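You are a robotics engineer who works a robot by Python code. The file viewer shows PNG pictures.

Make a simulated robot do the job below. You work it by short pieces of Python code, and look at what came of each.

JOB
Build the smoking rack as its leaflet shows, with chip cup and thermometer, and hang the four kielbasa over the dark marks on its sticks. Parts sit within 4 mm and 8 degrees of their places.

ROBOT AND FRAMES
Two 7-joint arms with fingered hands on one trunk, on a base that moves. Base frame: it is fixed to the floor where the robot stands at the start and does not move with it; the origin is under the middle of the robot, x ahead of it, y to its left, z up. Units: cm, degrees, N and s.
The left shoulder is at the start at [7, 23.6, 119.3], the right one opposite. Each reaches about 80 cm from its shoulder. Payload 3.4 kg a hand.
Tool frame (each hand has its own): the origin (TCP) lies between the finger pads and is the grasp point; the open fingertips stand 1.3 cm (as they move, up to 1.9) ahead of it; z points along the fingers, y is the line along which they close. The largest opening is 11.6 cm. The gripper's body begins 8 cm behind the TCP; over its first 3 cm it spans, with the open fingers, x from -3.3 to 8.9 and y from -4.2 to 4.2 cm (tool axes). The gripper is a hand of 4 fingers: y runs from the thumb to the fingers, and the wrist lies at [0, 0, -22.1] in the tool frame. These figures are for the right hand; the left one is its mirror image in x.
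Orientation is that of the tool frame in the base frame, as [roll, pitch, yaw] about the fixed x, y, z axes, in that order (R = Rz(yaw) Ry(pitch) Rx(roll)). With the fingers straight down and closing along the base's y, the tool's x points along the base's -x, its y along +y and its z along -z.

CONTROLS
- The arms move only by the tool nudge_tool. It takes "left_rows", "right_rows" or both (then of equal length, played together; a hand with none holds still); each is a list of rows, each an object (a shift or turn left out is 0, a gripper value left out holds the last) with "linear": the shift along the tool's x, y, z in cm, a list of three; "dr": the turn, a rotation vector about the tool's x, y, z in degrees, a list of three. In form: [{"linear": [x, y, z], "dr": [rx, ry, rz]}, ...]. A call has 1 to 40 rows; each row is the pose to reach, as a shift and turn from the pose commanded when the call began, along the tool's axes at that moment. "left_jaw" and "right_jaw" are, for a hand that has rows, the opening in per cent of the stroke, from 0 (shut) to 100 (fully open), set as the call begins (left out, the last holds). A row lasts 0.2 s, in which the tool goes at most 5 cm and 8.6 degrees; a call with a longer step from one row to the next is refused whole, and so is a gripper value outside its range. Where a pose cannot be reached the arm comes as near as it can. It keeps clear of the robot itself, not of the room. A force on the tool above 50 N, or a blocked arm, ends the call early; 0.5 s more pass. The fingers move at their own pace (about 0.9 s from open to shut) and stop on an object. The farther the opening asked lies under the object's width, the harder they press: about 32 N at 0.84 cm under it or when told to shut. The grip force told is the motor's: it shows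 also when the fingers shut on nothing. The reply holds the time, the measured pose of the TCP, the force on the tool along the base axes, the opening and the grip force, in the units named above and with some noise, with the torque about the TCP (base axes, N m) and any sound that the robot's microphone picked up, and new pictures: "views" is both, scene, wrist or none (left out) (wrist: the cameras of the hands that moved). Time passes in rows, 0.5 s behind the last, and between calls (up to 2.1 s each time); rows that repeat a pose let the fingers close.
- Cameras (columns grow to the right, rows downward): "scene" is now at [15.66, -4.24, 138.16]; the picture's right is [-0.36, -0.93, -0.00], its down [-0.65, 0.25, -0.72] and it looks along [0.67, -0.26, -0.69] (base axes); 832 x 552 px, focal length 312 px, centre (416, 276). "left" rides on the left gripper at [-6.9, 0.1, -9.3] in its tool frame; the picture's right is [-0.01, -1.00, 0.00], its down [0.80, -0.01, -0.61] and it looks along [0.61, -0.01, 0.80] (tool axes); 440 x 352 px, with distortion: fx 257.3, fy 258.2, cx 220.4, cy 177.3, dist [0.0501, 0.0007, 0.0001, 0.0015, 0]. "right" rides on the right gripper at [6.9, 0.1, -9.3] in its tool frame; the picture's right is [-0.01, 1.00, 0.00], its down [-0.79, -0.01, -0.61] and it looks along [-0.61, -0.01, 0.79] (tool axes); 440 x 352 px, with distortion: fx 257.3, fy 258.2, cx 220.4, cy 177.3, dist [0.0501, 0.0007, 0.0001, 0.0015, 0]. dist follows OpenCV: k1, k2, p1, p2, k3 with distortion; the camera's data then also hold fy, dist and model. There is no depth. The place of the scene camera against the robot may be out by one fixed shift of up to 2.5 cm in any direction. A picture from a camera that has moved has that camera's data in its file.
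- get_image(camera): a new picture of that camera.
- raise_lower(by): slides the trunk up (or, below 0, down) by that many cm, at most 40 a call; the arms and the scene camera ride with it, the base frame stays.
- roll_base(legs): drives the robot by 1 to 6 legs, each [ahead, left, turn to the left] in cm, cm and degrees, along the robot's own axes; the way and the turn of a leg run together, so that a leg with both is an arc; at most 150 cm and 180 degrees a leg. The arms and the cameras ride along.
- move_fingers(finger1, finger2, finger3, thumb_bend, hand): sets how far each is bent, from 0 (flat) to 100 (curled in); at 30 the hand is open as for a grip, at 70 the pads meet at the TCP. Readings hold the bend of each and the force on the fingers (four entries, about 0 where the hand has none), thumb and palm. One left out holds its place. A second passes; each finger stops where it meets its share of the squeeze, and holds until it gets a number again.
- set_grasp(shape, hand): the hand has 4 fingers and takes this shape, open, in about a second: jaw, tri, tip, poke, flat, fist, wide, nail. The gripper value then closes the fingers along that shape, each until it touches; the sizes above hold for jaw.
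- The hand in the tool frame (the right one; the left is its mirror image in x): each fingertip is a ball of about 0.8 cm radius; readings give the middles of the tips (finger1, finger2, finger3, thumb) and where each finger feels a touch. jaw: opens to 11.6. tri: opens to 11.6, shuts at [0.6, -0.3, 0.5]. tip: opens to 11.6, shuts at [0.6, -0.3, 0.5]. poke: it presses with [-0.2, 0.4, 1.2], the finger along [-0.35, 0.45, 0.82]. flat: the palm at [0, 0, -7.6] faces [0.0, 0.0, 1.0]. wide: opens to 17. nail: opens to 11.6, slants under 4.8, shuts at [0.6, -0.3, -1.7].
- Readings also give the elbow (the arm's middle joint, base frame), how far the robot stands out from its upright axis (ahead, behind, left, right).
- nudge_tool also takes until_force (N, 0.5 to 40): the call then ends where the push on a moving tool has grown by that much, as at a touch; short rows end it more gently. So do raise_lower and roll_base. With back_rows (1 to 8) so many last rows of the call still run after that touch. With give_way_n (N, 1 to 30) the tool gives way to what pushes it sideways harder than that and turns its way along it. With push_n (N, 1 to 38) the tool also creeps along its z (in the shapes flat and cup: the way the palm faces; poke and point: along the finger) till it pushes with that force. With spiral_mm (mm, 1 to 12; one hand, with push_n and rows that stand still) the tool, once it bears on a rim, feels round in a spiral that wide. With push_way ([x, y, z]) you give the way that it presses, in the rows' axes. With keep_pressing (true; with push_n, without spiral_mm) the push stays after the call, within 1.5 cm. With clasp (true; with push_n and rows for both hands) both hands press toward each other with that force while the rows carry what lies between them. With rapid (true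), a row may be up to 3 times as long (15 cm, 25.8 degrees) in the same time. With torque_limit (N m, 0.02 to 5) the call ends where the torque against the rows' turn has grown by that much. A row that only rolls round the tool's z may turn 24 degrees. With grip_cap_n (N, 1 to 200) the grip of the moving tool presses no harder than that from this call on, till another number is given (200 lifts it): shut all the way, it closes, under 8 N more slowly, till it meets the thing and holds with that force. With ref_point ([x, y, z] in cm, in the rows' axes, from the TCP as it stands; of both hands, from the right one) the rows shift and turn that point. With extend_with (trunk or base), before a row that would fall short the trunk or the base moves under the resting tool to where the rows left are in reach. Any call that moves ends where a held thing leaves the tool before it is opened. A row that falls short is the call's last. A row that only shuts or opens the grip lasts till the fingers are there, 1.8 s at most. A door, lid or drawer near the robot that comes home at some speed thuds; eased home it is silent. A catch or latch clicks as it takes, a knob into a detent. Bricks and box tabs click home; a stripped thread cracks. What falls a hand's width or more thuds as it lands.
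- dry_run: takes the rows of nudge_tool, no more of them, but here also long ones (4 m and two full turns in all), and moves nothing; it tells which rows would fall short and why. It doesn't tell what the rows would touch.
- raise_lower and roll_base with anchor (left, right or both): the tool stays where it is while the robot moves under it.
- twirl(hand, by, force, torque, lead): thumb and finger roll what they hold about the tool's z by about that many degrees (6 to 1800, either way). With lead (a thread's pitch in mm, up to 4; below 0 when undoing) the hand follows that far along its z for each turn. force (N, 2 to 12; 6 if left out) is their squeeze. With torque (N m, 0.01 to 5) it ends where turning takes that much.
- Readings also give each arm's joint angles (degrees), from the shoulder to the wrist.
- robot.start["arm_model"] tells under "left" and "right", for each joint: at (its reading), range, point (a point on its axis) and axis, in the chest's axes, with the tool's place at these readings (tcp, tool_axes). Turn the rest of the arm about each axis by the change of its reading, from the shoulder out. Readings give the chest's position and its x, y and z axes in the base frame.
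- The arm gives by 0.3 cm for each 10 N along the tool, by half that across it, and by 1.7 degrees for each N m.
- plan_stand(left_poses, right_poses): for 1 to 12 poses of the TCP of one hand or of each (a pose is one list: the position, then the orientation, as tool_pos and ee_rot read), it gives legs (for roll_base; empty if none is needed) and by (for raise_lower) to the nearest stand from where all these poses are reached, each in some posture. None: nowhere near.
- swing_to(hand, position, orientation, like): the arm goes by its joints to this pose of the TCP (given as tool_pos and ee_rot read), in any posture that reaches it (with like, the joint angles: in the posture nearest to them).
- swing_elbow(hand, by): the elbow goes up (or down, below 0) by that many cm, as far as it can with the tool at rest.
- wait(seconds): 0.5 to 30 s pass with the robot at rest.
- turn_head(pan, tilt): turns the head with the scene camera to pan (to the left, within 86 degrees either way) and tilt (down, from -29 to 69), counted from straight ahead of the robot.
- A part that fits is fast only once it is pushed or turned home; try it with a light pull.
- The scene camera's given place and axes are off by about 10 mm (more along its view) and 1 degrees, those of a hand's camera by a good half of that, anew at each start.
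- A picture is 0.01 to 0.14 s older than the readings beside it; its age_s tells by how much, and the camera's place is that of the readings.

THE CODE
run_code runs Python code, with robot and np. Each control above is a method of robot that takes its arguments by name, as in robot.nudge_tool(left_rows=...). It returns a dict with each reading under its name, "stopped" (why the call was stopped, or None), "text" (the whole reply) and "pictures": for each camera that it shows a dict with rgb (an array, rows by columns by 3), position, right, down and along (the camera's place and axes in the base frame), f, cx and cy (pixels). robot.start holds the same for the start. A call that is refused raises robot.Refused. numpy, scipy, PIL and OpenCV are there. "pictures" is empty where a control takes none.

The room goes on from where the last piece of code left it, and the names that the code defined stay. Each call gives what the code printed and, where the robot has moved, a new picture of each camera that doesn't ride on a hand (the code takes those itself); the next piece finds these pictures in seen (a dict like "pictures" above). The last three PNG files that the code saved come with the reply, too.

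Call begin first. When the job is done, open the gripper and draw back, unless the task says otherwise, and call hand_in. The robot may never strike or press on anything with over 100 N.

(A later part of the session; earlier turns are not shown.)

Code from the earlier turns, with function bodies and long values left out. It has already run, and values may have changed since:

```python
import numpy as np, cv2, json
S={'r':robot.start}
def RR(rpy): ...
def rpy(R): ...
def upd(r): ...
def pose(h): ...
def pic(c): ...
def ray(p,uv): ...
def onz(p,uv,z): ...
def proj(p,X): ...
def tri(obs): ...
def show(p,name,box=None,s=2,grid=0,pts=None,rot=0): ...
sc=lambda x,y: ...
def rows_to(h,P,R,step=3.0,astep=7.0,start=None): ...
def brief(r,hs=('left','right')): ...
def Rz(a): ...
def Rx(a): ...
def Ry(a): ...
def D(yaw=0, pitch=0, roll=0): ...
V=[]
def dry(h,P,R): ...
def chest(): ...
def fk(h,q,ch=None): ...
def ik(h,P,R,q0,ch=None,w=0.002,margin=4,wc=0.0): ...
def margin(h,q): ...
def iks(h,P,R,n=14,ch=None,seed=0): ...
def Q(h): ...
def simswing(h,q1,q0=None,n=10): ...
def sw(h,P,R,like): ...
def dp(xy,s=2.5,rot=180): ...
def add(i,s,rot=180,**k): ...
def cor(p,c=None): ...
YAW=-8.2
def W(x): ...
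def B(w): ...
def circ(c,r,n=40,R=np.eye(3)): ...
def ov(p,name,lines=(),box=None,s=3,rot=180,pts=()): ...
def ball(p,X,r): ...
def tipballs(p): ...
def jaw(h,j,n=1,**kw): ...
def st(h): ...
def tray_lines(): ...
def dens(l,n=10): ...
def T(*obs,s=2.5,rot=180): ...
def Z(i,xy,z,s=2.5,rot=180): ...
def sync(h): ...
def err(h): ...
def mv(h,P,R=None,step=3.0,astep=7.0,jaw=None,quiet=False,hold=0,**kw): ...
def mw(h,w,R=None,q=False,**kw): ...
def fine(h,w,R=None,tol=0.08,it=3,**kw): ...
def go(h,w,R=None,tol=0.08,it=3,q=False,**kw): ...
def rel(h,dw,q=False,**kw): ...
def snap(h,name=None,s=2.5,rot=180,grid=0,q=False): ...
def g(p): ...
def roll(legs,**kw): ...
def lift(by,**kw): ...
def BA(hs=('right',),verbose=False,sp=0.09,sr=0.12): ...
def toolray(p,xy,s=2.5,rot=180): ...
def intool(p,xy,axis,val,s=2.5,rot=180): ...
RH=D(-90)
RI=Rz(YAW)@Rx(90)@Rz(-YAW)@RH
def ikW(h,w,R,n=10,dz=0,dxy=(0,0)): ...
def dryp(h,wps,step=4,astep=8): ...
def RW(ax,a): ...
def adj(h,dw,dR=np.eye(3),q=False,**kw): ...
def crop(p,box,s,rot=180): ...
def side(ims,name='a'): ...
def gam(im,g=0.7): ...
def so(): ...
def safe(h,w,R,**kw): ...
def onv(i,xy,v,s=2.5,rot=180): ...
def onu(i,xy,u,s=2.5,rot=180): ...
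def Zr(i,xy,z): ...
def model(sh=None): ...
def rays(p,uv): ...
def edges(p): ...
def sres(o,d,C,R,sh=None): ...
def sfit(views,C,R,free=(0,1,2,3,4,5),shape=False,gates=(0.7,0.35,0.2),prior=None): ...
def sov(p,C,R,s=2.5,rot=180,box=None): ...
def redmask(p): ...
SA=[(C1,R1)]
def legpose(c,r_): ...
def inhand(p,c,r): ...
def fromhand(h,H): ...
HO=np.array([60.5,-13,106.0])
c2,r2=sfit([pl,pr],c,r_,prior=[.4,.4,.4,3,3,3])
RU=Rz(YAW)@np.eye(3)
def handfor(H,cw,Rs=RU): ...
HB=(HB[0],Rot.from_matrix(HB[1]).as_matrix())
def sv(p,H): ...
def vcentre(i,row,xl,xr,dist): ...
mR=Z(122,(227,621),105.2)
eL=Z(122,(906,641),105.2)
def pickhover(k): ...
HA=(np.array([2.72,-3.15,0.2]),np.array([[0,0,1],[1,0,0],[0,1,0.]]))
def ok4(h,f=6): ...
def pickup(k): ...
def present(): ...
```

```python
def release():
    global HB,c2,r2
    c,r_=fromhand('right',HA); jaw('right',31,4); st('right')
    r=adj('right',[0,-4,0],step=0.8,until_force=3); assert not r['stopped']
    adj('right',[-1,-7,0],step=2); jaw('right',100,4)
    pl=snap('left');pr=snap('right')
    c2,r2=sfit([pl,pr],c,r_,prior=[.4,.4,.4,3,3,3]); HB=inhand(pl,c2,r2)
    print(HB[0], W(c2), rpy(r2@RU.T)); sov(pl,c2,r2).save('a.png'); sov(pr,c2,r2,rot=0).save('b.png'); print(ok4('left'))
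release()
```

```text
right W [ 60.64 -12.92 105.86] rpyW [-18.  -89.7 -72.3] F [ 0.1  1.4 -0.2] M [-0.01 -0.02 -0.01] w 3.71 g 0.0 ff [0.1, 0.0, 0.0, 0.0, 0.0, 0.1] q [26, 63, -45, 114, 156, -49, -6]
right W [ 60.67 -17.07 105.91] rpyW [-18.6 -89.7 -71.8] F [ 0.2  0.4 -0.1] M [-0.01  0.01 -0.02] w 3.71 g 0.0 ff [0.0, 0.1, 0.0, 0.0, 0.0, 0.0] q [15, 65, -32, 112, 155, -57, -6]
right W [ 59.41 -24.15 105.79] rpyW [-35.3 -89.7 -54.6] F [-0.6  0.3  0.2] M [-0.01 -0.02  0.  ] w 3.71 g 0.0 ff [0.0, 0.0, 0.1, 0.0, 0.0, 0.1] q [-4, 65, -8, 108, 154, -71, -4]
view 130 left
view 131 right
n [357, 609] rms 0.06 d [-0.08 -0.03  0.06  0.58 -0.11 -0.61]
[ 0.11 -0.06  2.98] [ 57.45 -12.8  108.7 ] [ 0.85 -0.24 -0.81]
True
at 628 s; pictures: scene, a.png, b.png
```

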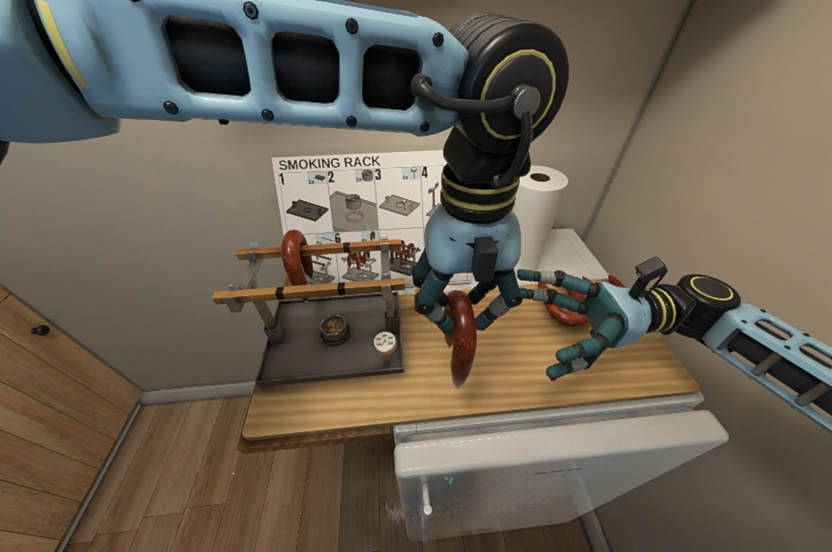

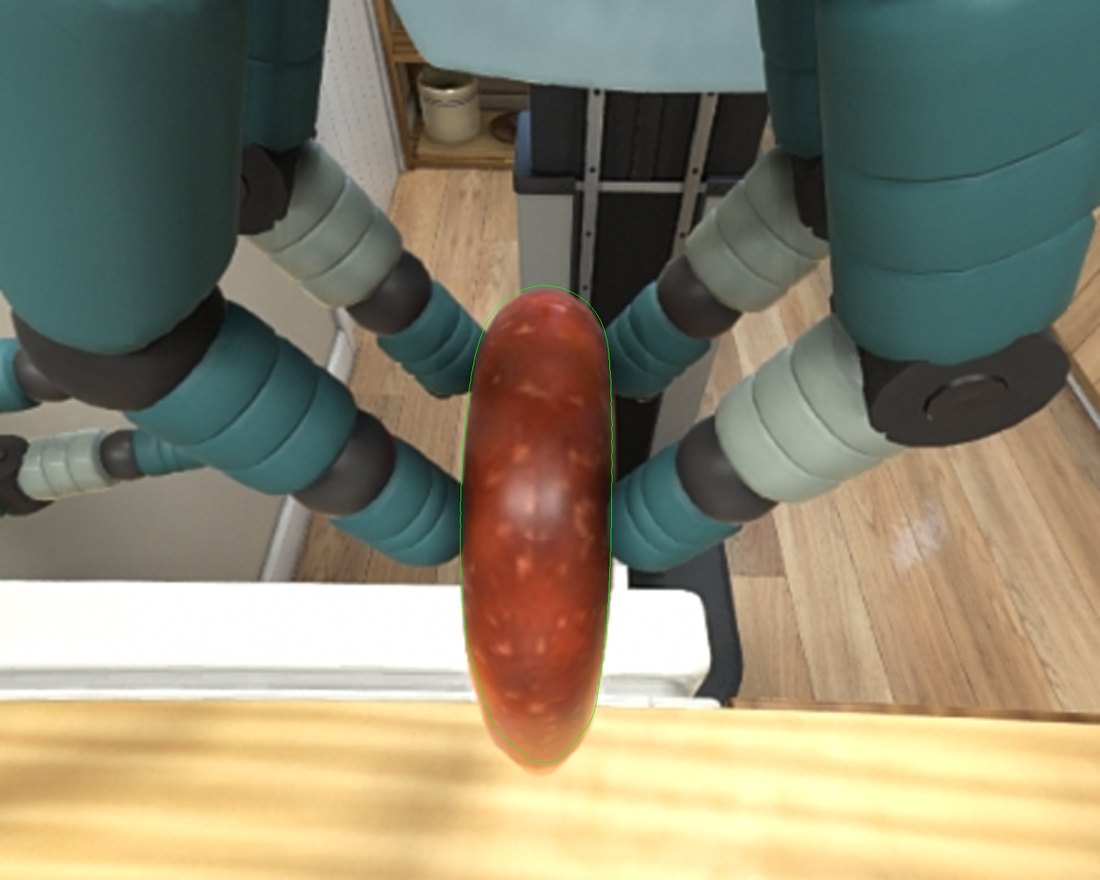

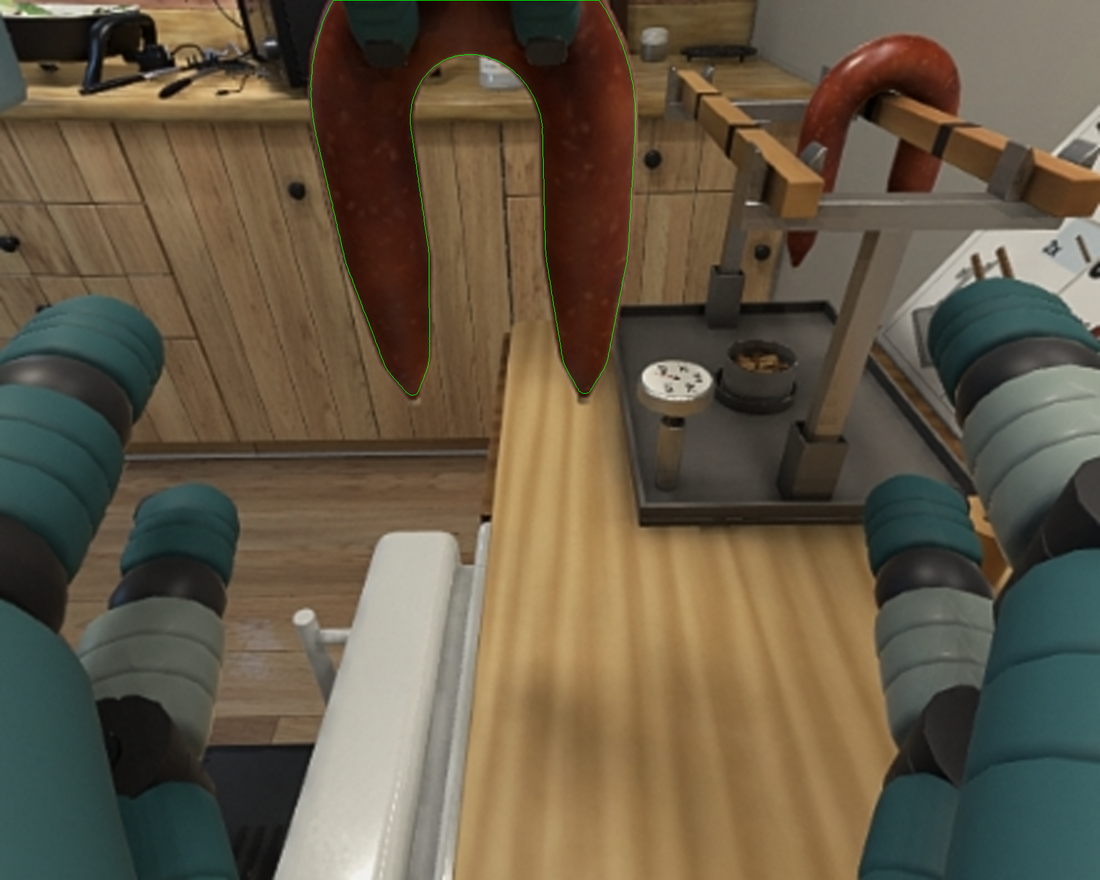

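```python
mw('left',[57.5,-12.7,118],D(0),step=2)
mw('left',[57.5,2.35,118.3],D(0))
tw,tR=handfor(HB,[79.35,2.35,115.2]);print(tw,rpy(Rz(-YAW)@tR))
print(dryp('left',[(tw,tR),(tw-[0,0,11.5],tR)])['text'])
safe('right',[66,-24,110],RI);safe('right',[77,-17,110],RI);safe('right',[78.5,-15,107],RI)
go('left',tw,tR,step=2,it=1,until_force=3)
pl=snap('left','a.png');pr=snap('right','b.png',rot=0)
```

```text
left W [ 57.66 -12.78 118.24] rpyW [ 180.    -0.1 -179.8] F [-0.  -1.3 -1. ] M [-0.01  0.01 -0.02] w 2.33 g 11.8 ff [8.7, 11.5, 10.7, 0.1, 9.6, 0.1] q [130, 4, -97, 86, -50, 90, -10]
left W [ 57.49   2.33 118.2 ] rpyW [-179.9   -0.1 -179.8] F [-0.7  0.5 -0.6] M [ 0.01 -0.01  0.03] w 2.33 g 11.8 ff [8.8, 11.6, 10.8, 0.0, 9.6, 0.1] q [132, 34, -100, 110, -52, 92, -16]
[ 79.47   2.45 118.18] [-179.12   -0.23 -178.99]
9 every row is in reach
every row is in reach
left fingertips at the last pose, as now bent (base frame): [[81.1, -7.3, 106.3], [77.3, -6.9, 106.3], [76.9, -10.5, 106.4], [80.6, -10.9, 106.3]]
2 every row is in reach
right W [ 66.05 -24.03 110.07] rpyW [-34.5 -89.7 -55.2] F [-0.4 -0.2 -1.7] M [0. 0. 0.] w 11.48 g 0.1 ff [0.0, 0.0, 0.0, 0.0, 0.1, 0.1] q [19, 53, -14, 96, 144, -77, 11]
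4 every row is in reach
right W [ 76.97 -17.03 109.77] rpyW [-22.6 -89.8 -67.1] F [0.4 0.1 0.2] M [-0.01  0.02  0.03] w 11.48 g 0.0 ff [0.0, 0.0, 0.1, 0.0, 0.0, 0.0] q [45, 32, -29, 68, 131, -80, 11]
1 every row is in reach
right W [ 78.58 -14.96 106.83] rpyW [-25.  -89.7 -64.8] F [ 0.7 -0.3 -0.3] M [-0.02  0.01  0.03] w 11.48 g 0.0 ff [0.0, 0.1, 0.0, 0.0, 0.1, 0.1] q [47, 27, -30, 60, 129, -81, 6]
left W [ 79.4    2.45 118.25] rpyW [-179.3   -0.1 -178.8] F [-0.2  0.3 -1. ] M [0.01 0.02 0.02] w 2.32 g 12.1 ff [8.4, 10.9, 10.0, 0.0, 9.1, 0.0] q [116, 4, -105, 38, -63, 102, -55]
view 132 left
view 133 right
at 647 s; pictures: scene, a.png.png, b.png.png
```

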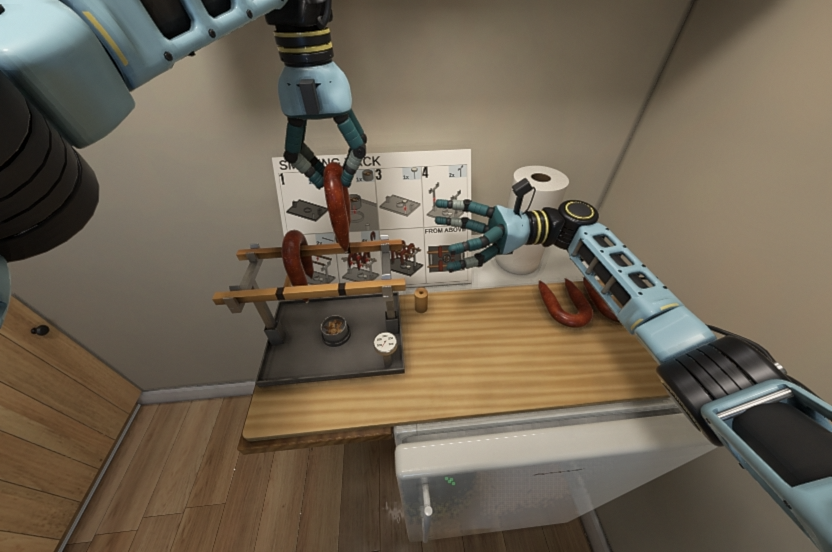

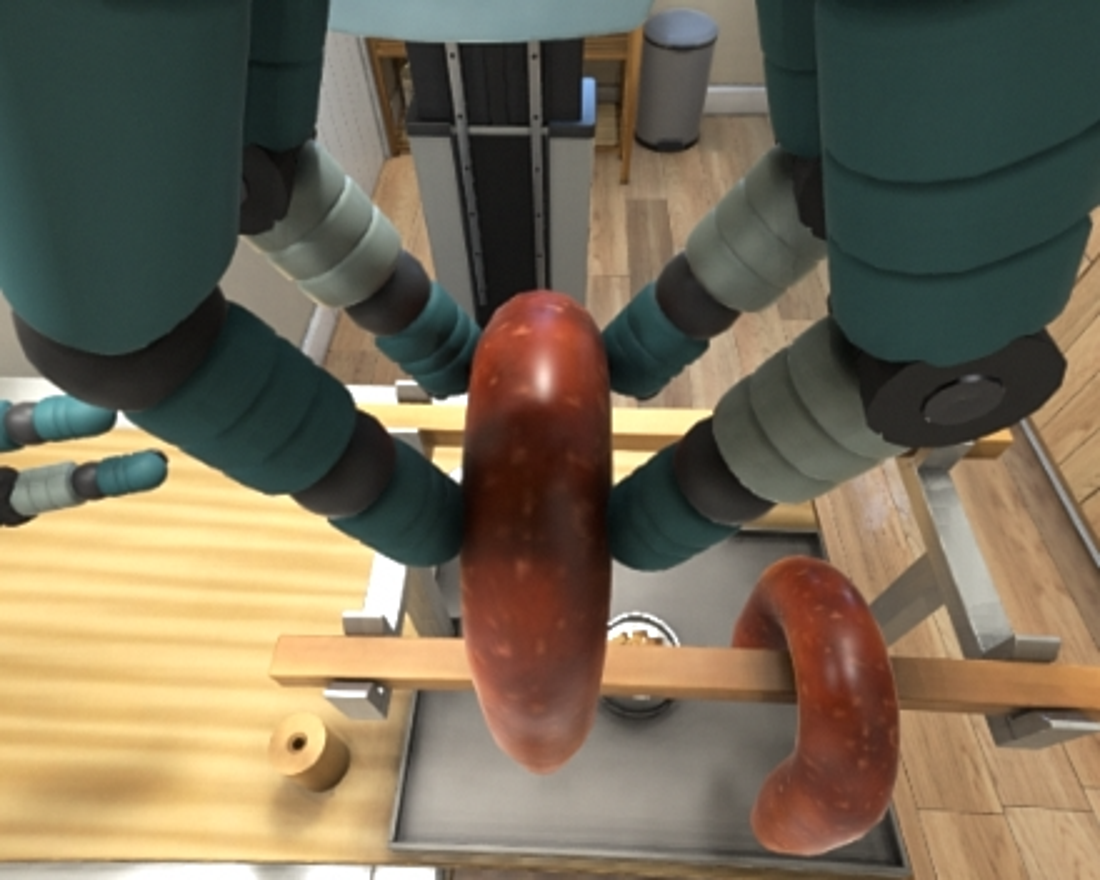

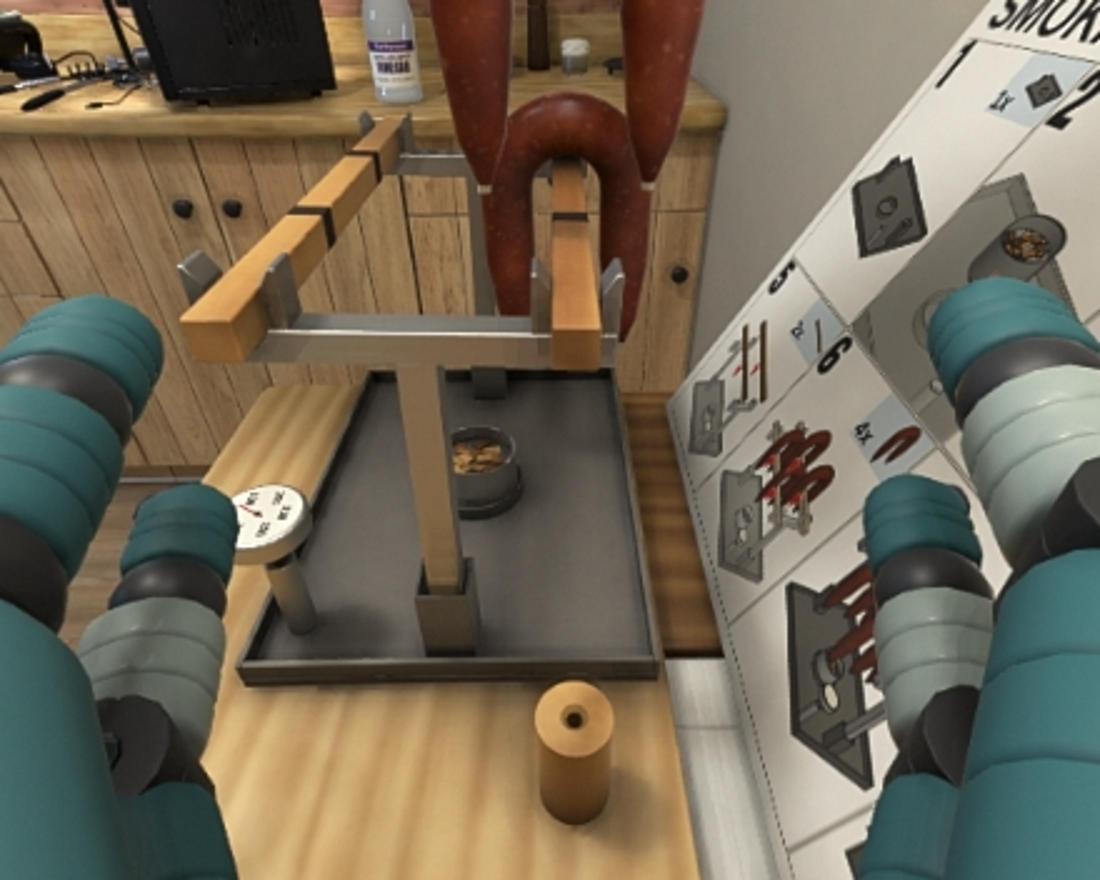

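```python
print(Z(132,(280,636),105.25),Z(132,(271,672),105.25),vcentre(132,500,462,611,10.6))
r=rel('left',[0.05,0,-9.5],step=1.0,until_force=3)
pl=snap('left','a');pr=snap('right','b',rot=0)
```

```text
[ 78.83  -7.09 105.25] [ 80.03  -7.02 105.25] [ 81.17   2.22 118.17]
left W [ 79.54   2.3  108.8 ] rpyW [-179.1   -0.3 -179. ] F [ 0.8  0.  -2.2] M [-0.01  0.03  0.03] w 2.32 g 12.4 ff [8.3, 10.9, 10.2, 0.0, 9.1, 0.1] q [110, 11, -109, 54, -65, 90, -49]
view 134 left
view 135 right
at 653 s; pictures: scene, a.png, b.png
```

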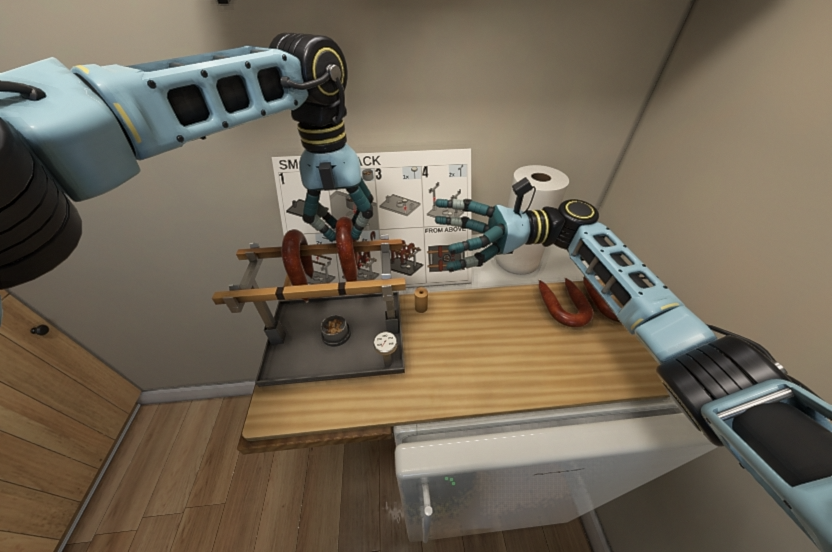

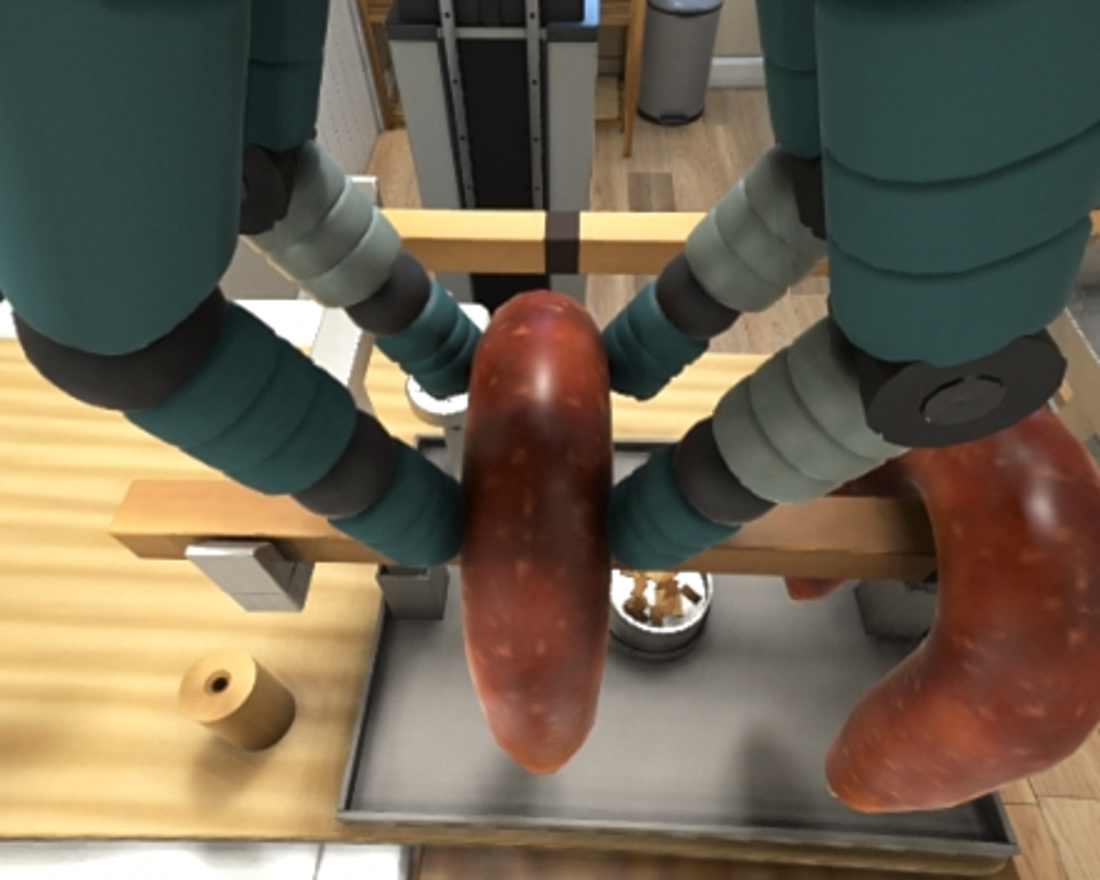

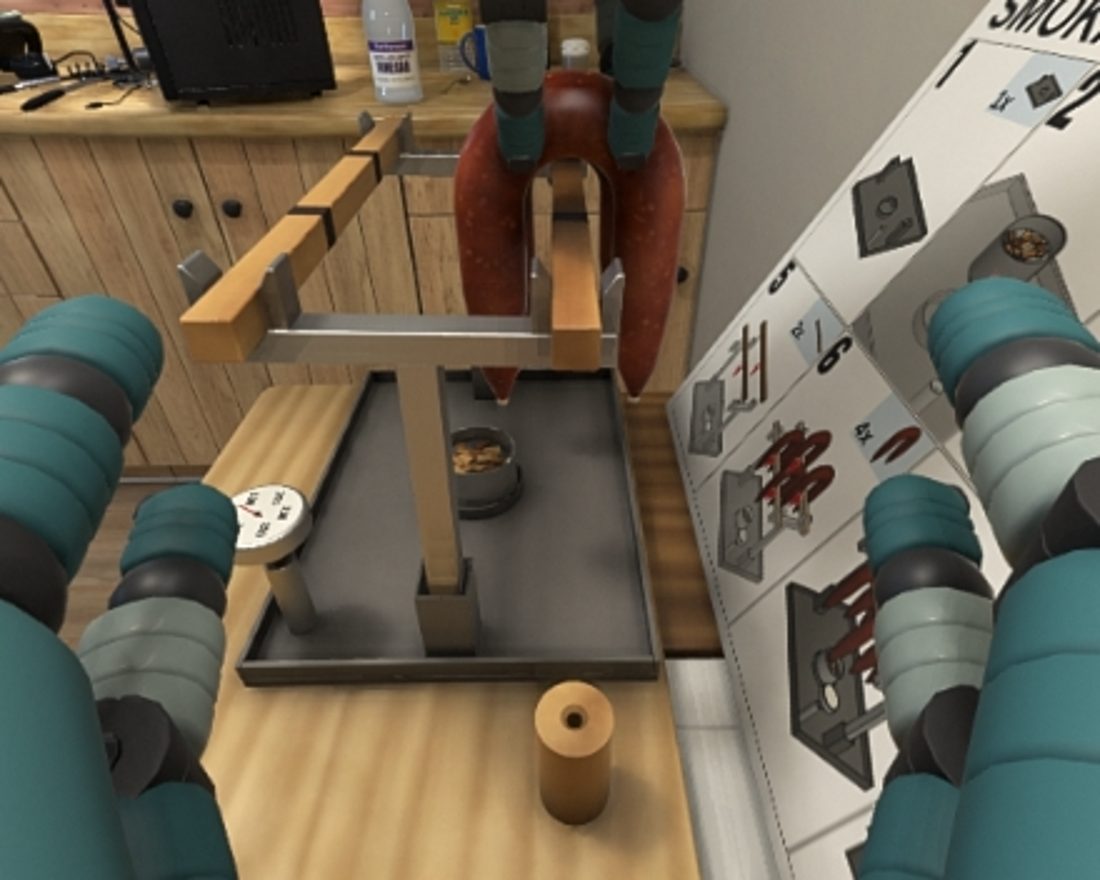

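```python
print(Z(134,(133,480),105.25),Z(134,(110,532),105.25),Z(134,(562,225),105.25),vcentre(134,500,462,611,10.6))
print(W(fromhand('left',HB)[0]))
c,r_=sfit([V[134]],*fromhand('left',HB),free=(1,));print(W(c))
```

```text
[ 78.94  -6.85 105.25] [ 80.25  -6.76 105.25] [ 69.1    2.55 105.25] [ 81.21   2.41 108.42]
[ 79.41   2.22 105.82]
n [401] rms 0.092 d [-0.    0.16 -0.   -0.   -0.   -0.  ]
[ 79.41   2.38 105.82]
at 653 s; pictures: none, as the robot has not moved
```

```python
rel('left',[0,0.15,-0.6],step=0.3,until_force=3)
r=rel('left',[0,0,-1.9],step=0.1,until_force=2.5);print(r['stopped'])
upd(robot.wait(seconds=1));st('left')
pl=snap('left','a');pr=snap('right','b',rot=0)
```

```text
left W [ 79.42   2.45 108.08] rpyW [-179.1   -0.2 -178.9] F [ 0.2 -0.2 -0.9] M [-0.   -0.04 -0.02] w 2.32 g 12.1 ff [8.3, 10.8, 10.3, 0.0, 9.1, 0.1] q [110, 11, -109, 55, -65, 89, -49]
RESYNC stopped in row 17 (left hand): the force on the tool changed by as much as was asked; the commanded pose now lies on the row's line, as far along as the tool got [ 0.01 -0.03  0.61 -0.02 -0.03 -0.01]
left W [ 79.48   2.45 106.71] rpyW [-179.1   -0.2 -179. ] F [1.9 0.6 0.2] M [-0.03 -0.   -0.04] w 2.33 g 12.0 ff [8.5, 11.7, 10.9, 0.0, 9.2, 0.0] q [109, 12, -110, 56, -66, 87, -48]
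stopped in row 17 (left hand): the force on the tool changed by as much as was asked; the commanded pose now lies on the row's line, as far along as the tool got
left W [ 79.47   2.45 106.72] rpyW [-179.1   -0.2 -178.9] F [ 0.7 -0.3 -1. ] M [ 0.01 -0.03  0.01] w 2.33 g 12.1 ff [8.4, 11.7, 11.0, 0.1, 9.2, 0.1] q [109, 12, -110, 56, -66, 87, -48]
view 136 left
view 137 right
at 660 s; pictures: scene, a.png, b.png
```

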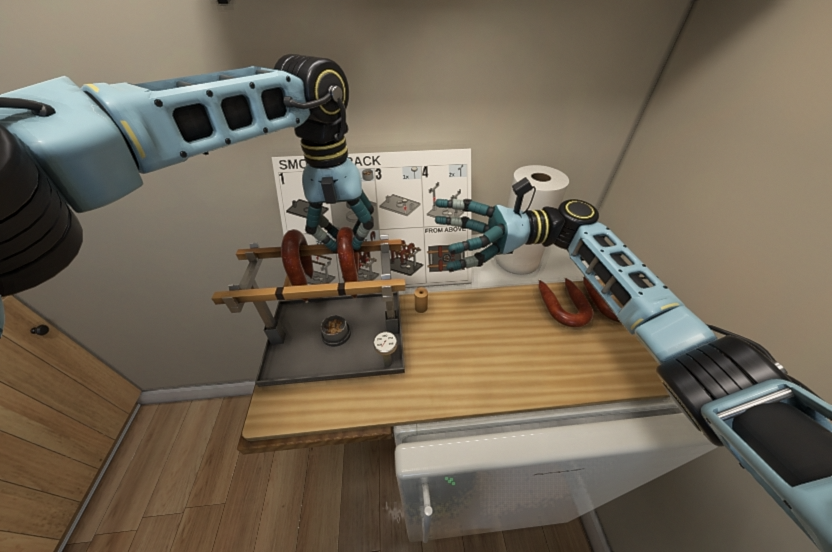

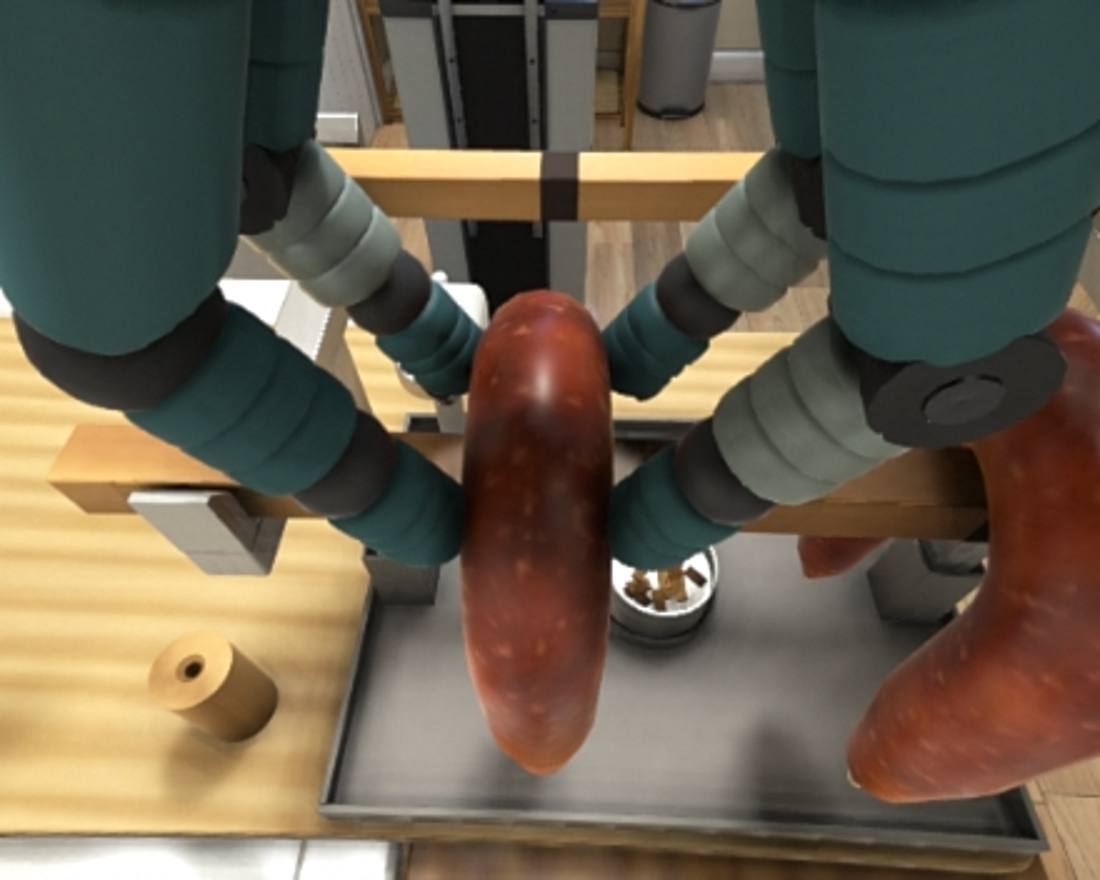

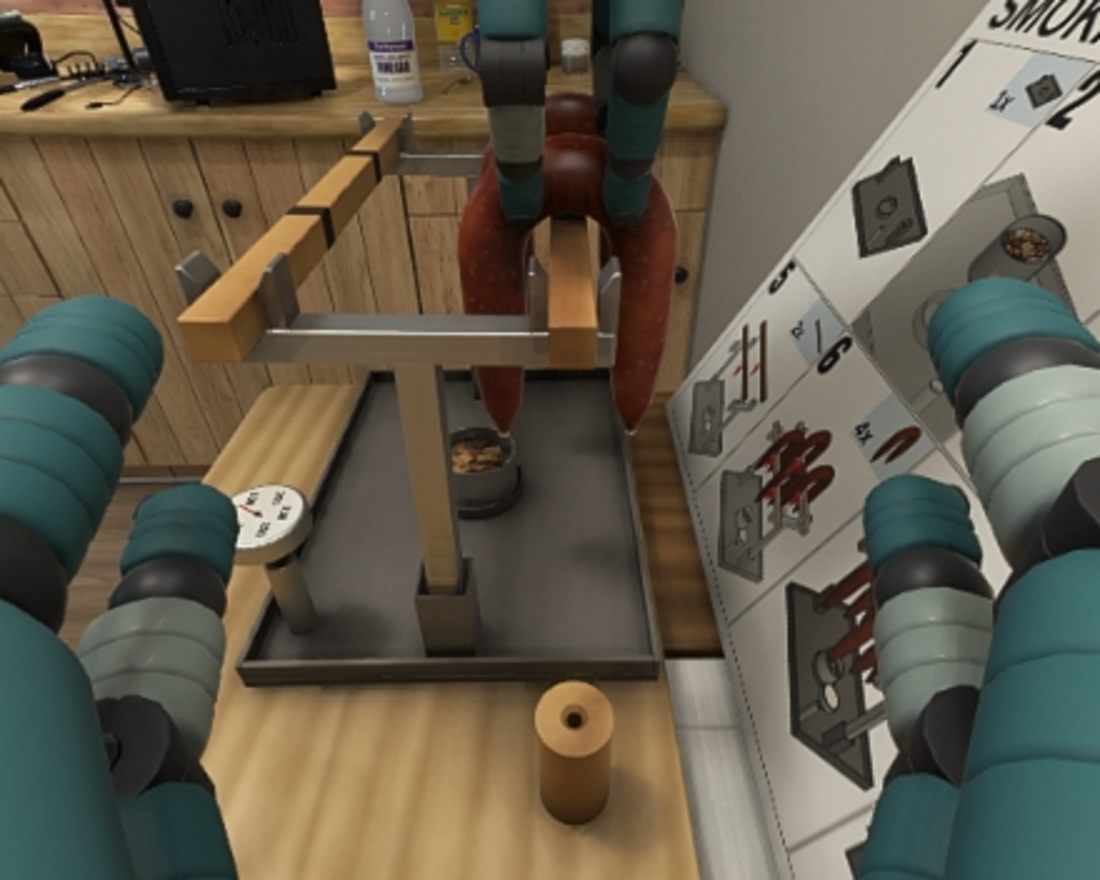

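```python
print(Z(136,(77,424),105.25),Z(136,(49,481),105.25),Z(136,(560,166),105.25),vcentre(136,500,462,611,10.6))
rel('left',[0,0,-0.1],hold=2)
c,r_=fromhand('left',HB)
jaw('left',34,5);upd(robot.wait(seconds=1));st('left')
rel('left',[0,0,2],step=0.4,until_force=3);rel('left',[0,0,5],step=1)
pl=snap('left','a');pr=snap('right','b',rot=0)
c,r_=sfit([pl],c,r_,prior=[.4,.4,.2,4,4,4]);print(W(c),rpy(r_@RU.T))
```

```text
[ 78.76  -6.97 105.25] [ 80.13  -6.83 105.25] [ 68.89   2.55 105.25] [ 81.14   2.47 106.58]
left W [ 79.46   2.4  106.7 ] rpyW [-179.1   -0.2 -178.9] F [ 1.  -0.5  0.2] M [-0.01 -0.02  0.01] w 2.33 g 11.9 ff [8.5, 11.7, 11.0, 0.0, 9.2, 0.0] q [109, 12, -110, 56, -66, 87, -48]
left W [ 79.39   2.52 106.66] rpyW [-179.1   -0.2 -178.9] F [ 1.1 -0.1  0.3] M [-0.05  0.    0.  ] w 4.06 g 0.1 ff [0.1, 0.0, 0.1, 0.1, 0.0, 0.1] q [109, 12, -110, 56, -66, 87, -48]
left W [ 79.55   2.51 108.59] rpyW [-179.2   -0.3 -179.1] F [ 1.1 -0.6 -0.7] M [-0.03 -0.03  0.  ] w 4.06 g 0.1 ff [0.0, 0.0, 0.0, 0.1, 0.0, 0.0] q [110, 11, -109, 54, -65, 90, -49]
left W [ 79.59   2.51 113.59] rpyW [-179.2   -0.4 -179.1] F [-0.   0.1  0.3] M [-0.03 -0.    0.  ] w 4.06 g 0.1 ff [0.0, 0.0, 0.0, 0.0, 0.0, 0.0] q [113, 8, -106, 48, -64, 96, -51]
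view 138 left
view 139 right
n [290] rms 0.05 d [ 0.22 -0.04  0.1  -1.04  3.38  0.3 ]
[ 79.57   2.26 103.82] [-0.56  3.47  0.38]
at 667 s; pictures: scene, a.png, b.png
```

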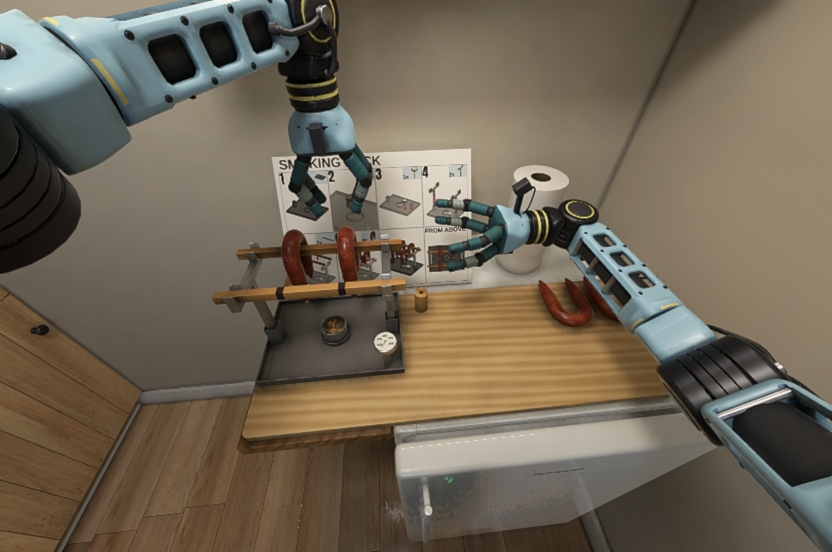

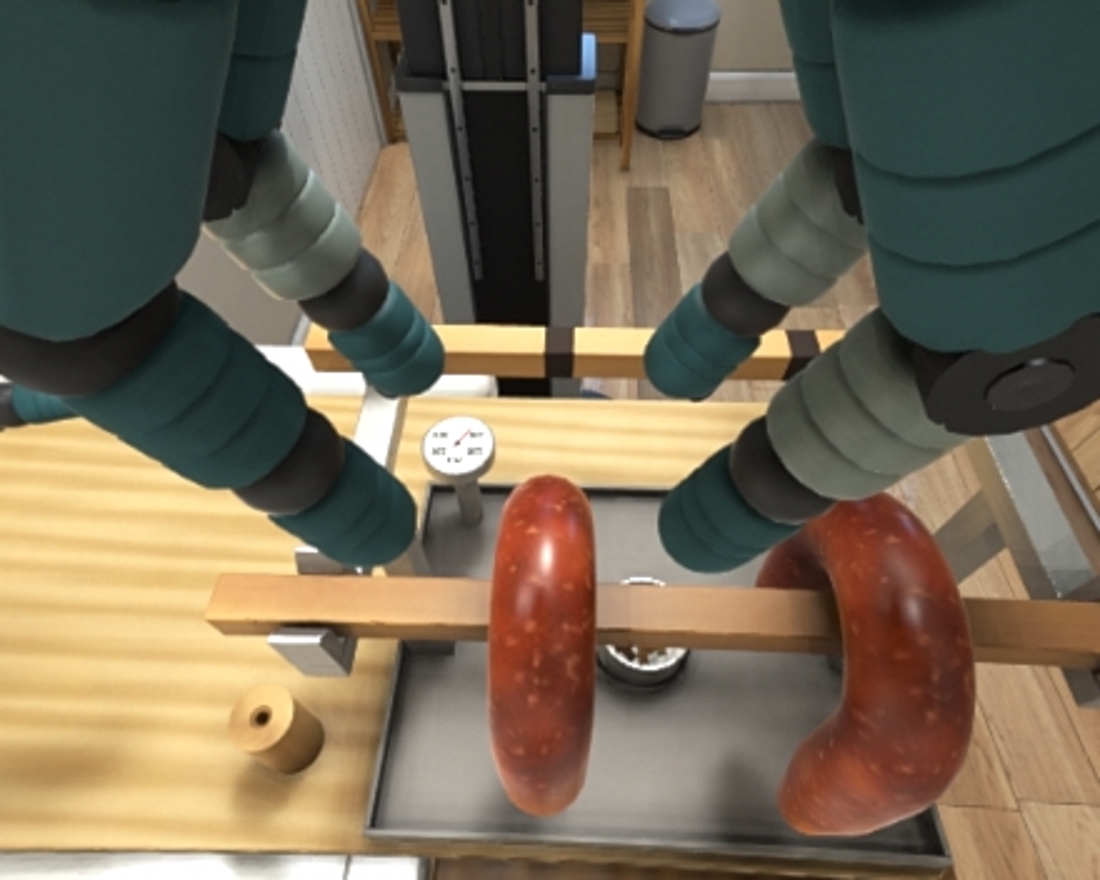

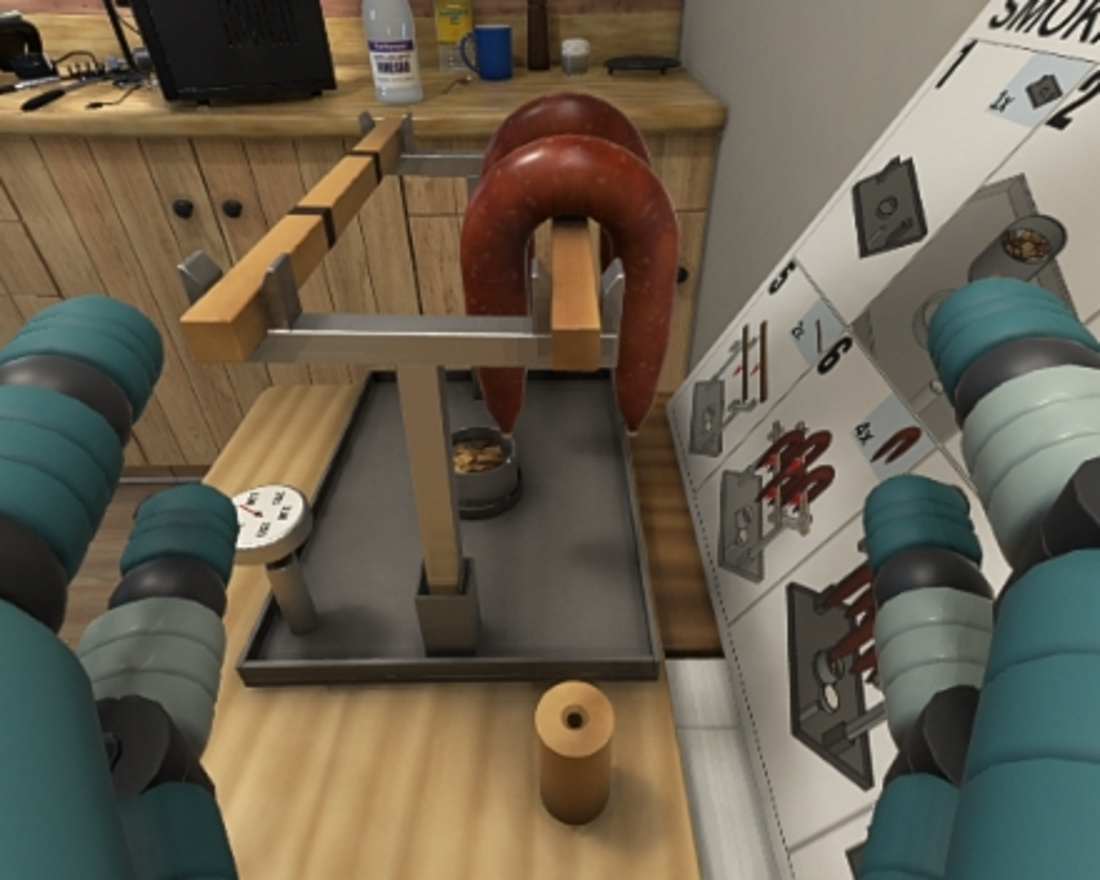

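```python
print(Z(138,(217,574),105.25),Z(138,(205,617),105.25),Z(138,(543,603),105.25),Z(138,(560,338),105.25),Z(138,(803,343),105.25))
safe('left',[79,2.5,118],D(0));safe('left',[66,10,118],D(0),jaw=40); safe('right',[68,-22,110],RI,jaw=32); safe('right',[66,-22,108],D(0),astep=8)
print([ (W(c),legpose(c,r)) for c,r in SA[2:]])
pickhover(2)
```

```text
[ 78.83  -7.11 105.25] [ 80.09  -6.98 105.25] [ 79.51   2.26 105.25] [ 68.99   2.51 105.25] [ 69.12  11.53 105.25]
2 every row is in reach
left W [ 78.91   2.71 117.94] rpyW [-179.9   -0.2 -179.8] F [-0.3  0.5  0.3] M [-0.02 -0.    0.  ] w 4.06 g 0.0 ff [0.0, 0.1, 0.1, 0.0, 0.1, 0.0] q [116, 6, -105, 42, -63, 102, -54]
4 every row is in reach
left W [ 65.94   9.93 117.86] rpyW [-179.9   -0.1 -179.8] F [0.5 0.3 0.4] M [-0.    0.01  0.  ] w 4.59 g 0.1 ff [0.0, 0.0, 0.1, 0.0, 0.1, 0.1] q [128, 40, -104, 97, -60, 97, -34]
4 every row is in reach
right W [ 68.14 -22.02 109.82] rpyW [-42.3 -89.7 -47.6] F [ 0.5 -0.9  0.5] M [ 0.03  0.   -0.02] w 3.74 g 0.1 ff [0.0, 0.0, 0.1, 0.0, 0.1, 0.0] q [24, 48, -17, 93, 139, -77, 13]
15 every row is in reach
right W [ 66.03 -22.09 107.88] rpyW [ 179.7    0.1 -180. ] F [ 0.6 -0.3 -0.6] M [ 0.01 -0.01 -0.04] w 3.68 g 0.1 ff [0.0, 0.0, 0.1, 0.1, 0.0, 0.1] q [87, 44, -71, 106, 92, -106, -28]
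[(array([ 74.64, -41.41,  88.05]), (array([ 77.31, -38.32,  88.05]), np.float64(-0.22185768211648696))), (array([ 74.65, -52.02,  88.05]), (array([ 77.3 , -48.92,  88.05]), np.float64(-0.041817157085927426)))]
6 every row is in reach
right W [ 74.25 -38.39  98.63] rpyW [ 179.7    0.  -180. ] F [-0.6 -0.3 -0.2] M [-0.01  0.03  0.02] w 3.68 g 0.0 ff [0.0, 0.1, 0.1, 0.0, 0.1, 0.0] q [81, 55, -79, 84, 84, -93, -62]
view 140 right
n [543] rms 0.036 d [-0.06  0.    0.    0.   -0.    0.49]
[ 74.59 -41.41  88.05]
3 every row is in reach
right W [ 77.15 -38.48  91.59] rpyW [ 179.6   -0.1 -179.5] F [-0.7 -0.   0.2] M [-0.02  0.01 -0.03] w 3.68 g 0.0 ff [0.0, 0.1, 0.0, 0.0, 0.0, 0.0] q [74, 47, -80, 70, 81, -85, -68]
out [60.9, 26.3, 46.2, 48.3] elbowR [ 47.93 -47.35 116.93] elbowL [ 46.23  33.66 135.45]
view 141 right
n [757] rms 0.04 d [-0.12  0.11 -0.   -0.    0.   -0.16]
[ 74.47 -41.3   88.05]
at 683 s; pictures: scene, a.png
```

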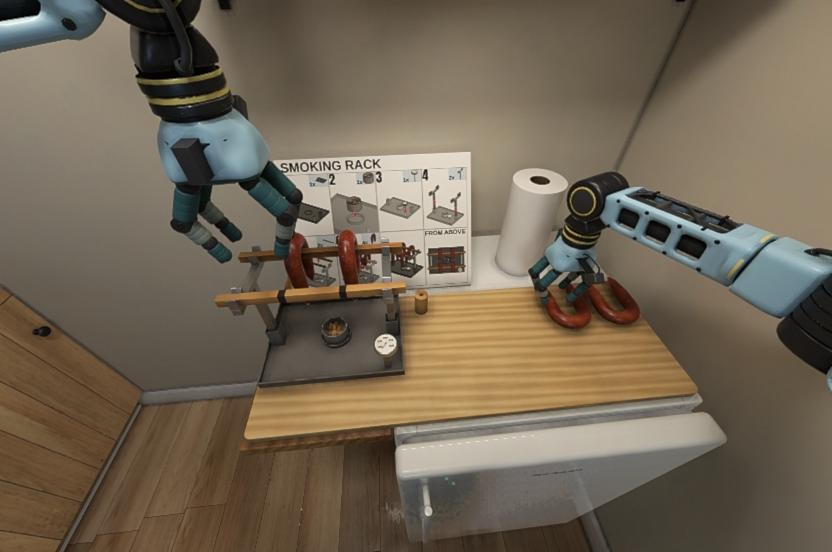

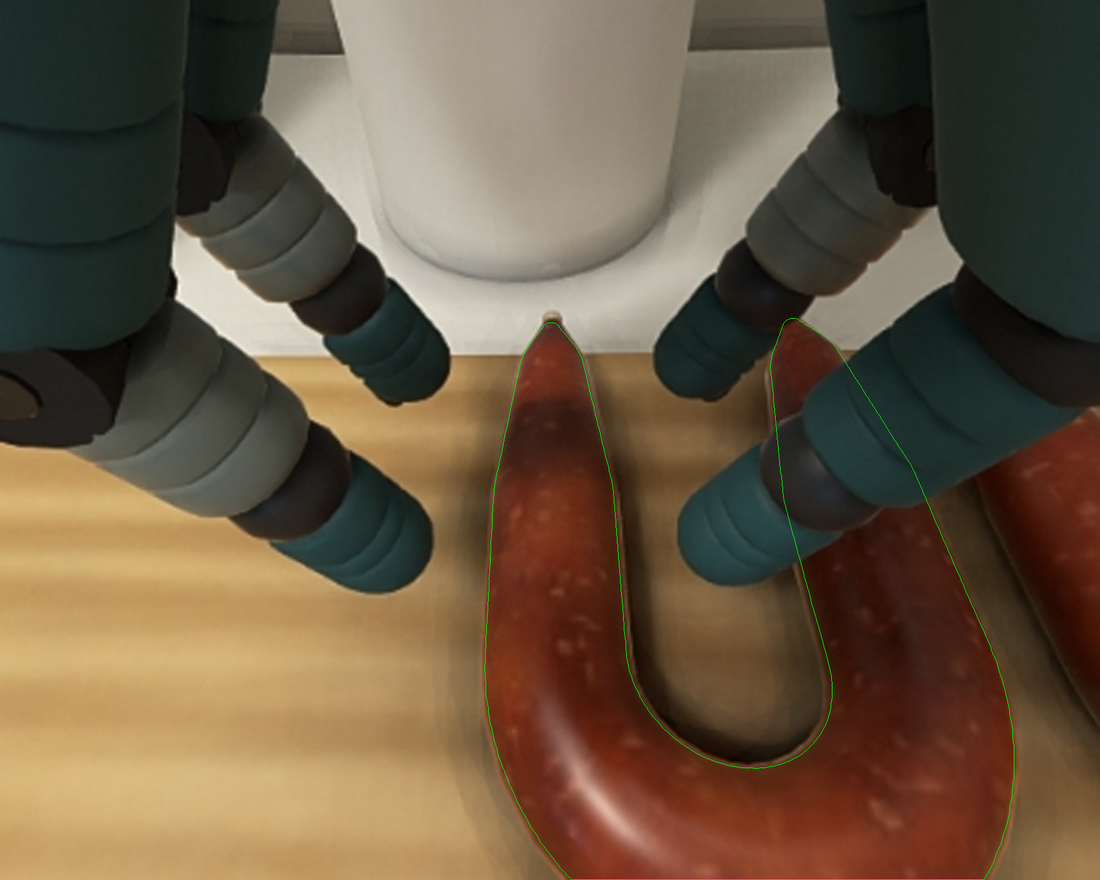

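```python
pickup(2);H=present()
```

```text
right W [ 77.2  -38.06  88.2 ] rpyW [-179.8   -0.2 -180. ] F [ 0.5 -0.5  0. ] M [-0.03 -0.   -0.04] w 3.68 g 0.0 ff [0.0, 0.1, 0.1, 0.0, 0.1, 0.0] q [71, 46, -81, 68, 79, -81, -68]
right W [ 77.21 -38.04  88.2 ] rpyW [-179.8   -0.2 -180. ] F [-0.4  0.  -0.3] M [ 0.02  0.   -0.02] w 2.35 g 11.8 ff [9.7, 10.2, 10.6, 0.1, 9.4, 0.1] q [71, 46, -81, 68, 79, -81, -68]
[[1.85, 1.08, 0.43], [-1.85, 1.26, 0.38], [-1.94, -1.41, 0.51], [1.8, -1.46, 0.4]]
right W [ 77.26 -38.24  91.17] rpyW [-179.9   -0.2 -180. ] F [ 0.5 -0.4 -2.6] M [ 0.05 -0.03 -0.01] w 2.36 g 12.2 ff [9.8, 10.5, 10.7, 0.0, 9.5, 0.1] q [76, 47, -83, 71, 82, -84, -67]
view 142 right
3 every row is in reach
right W [ 72.26 -38.23  97.61] rpyW [-179.9   -0.1 -180. ] F [ 0.5 -0.2 -0.9] M [ 0.07 -0.04  0.03] w 2.38 g 11.5 ff [9.9, 11.2, 11.7, 0.0, 9.4, 0.0] q [80, 59, -79, 90, 84, -92, -59]
5 every row is in reach
right W [ 65.01 -22.01 103.82] rpyW [-179.8   -0.2 -180. ] F [-0.1 -0.  -1.8] M [ 0.05 -0.01 -0.04] w 2.38 g 11.9 ff [9.8, 11.2, 11.6, 0.1, 9.3, 0.0] q [85, 46, -76, 110, 90, -101, -27]
24 every row is in reach
right W [ 62.1  -18.09 106.75] rpyW [-180.    -0.5   90.3] F [-0.1 -0.  -2.2] M [ 0.   -0.08 -0.05] w 2.39 g 11.7 ff [10.4, 10.4, 11.3, 0.1, 9.7, 0.0] q [86, 42, -73, 115, 93, -104, 72]
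right W [ 60.59 -13.11 105.8 ] rpyW [  4.1 -89.6 -93.9] F [ 0.1  0.5 -1.2] M [-0.   -0.04  0.01] w 2.39 g 11.9 ff [10.2, 10.8, 10.9, 0.0, 10.1, 0.0] q [26, 64, -46, 114, 156, -50, -7]
out [54.2, 26.3, 46.1, 54.8] elbowR [ 36.   -52.43 110.12] elbowL [ 46.38  33.39 135.02]
C [ 57.44 -12.94 108.52]
left W [ 57.26   4.9  119.05] rpyW [-180.    -0.1 -179.8] F [ 0.3  0.  -0.6] M [ 0.02 -0.02  0.01] w 4.59 g 0.0 ff [0.1, 0.1, 0.0, 0.0, 0.0, 0.0] q [134, 39, -101, 112, -52, 94, -18]
left W [ 57.46 -13.02 117.97] rpyW [ 179.9   -0.2 -179.8] F [-0.2 -0.1  0.2] M [-0.01  0.01 -0.01] w 4.59 g 0.1 ff [0.0, 0.1, 0.0, 0.0, 0.1, 0.1] q [129, 3, -97, 86, -50, 89, -10]
left W [ 57.41 -13.   115.31] rpyW [ 180.    -0.1 -179.8] F [-0.3  1.2  0. ] M [-0.01  0.05  0.  ] w 4.59 g 0.1 ff [0.1, 0.0, 0.0, 0.0, 0.1, 0.0] q [128, 4, -100, 89, -51, 85, -9]
view 143 left
n [266] rms 0.091 d [ 0.21  0.01  0.    0.    0.   -0.  ]
C seen [ 57.64 -12.93 108.52]
left W [ 57.5  -12.81 111.27] rpyW [ 180.    -0.1 -179.8] F [ 0.  -0.7  0.5] M [ 0.01  0.02 -0.01] w 4.59 g 0.1 ff [0.0, 0.0, 0.0, 0.0, 0.1, 0.0] q [125, 4, -103, 93, -55, 80, -7]
view 144 left
n [323] rms 0.066 d [ 0.28  0.08 -0.   -0.    0.   -0.  ]
in left [-0.22 -0.1   2.74]
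view 145 right
at 712 s; pictures: scene, a.png, b.png, c.png
```

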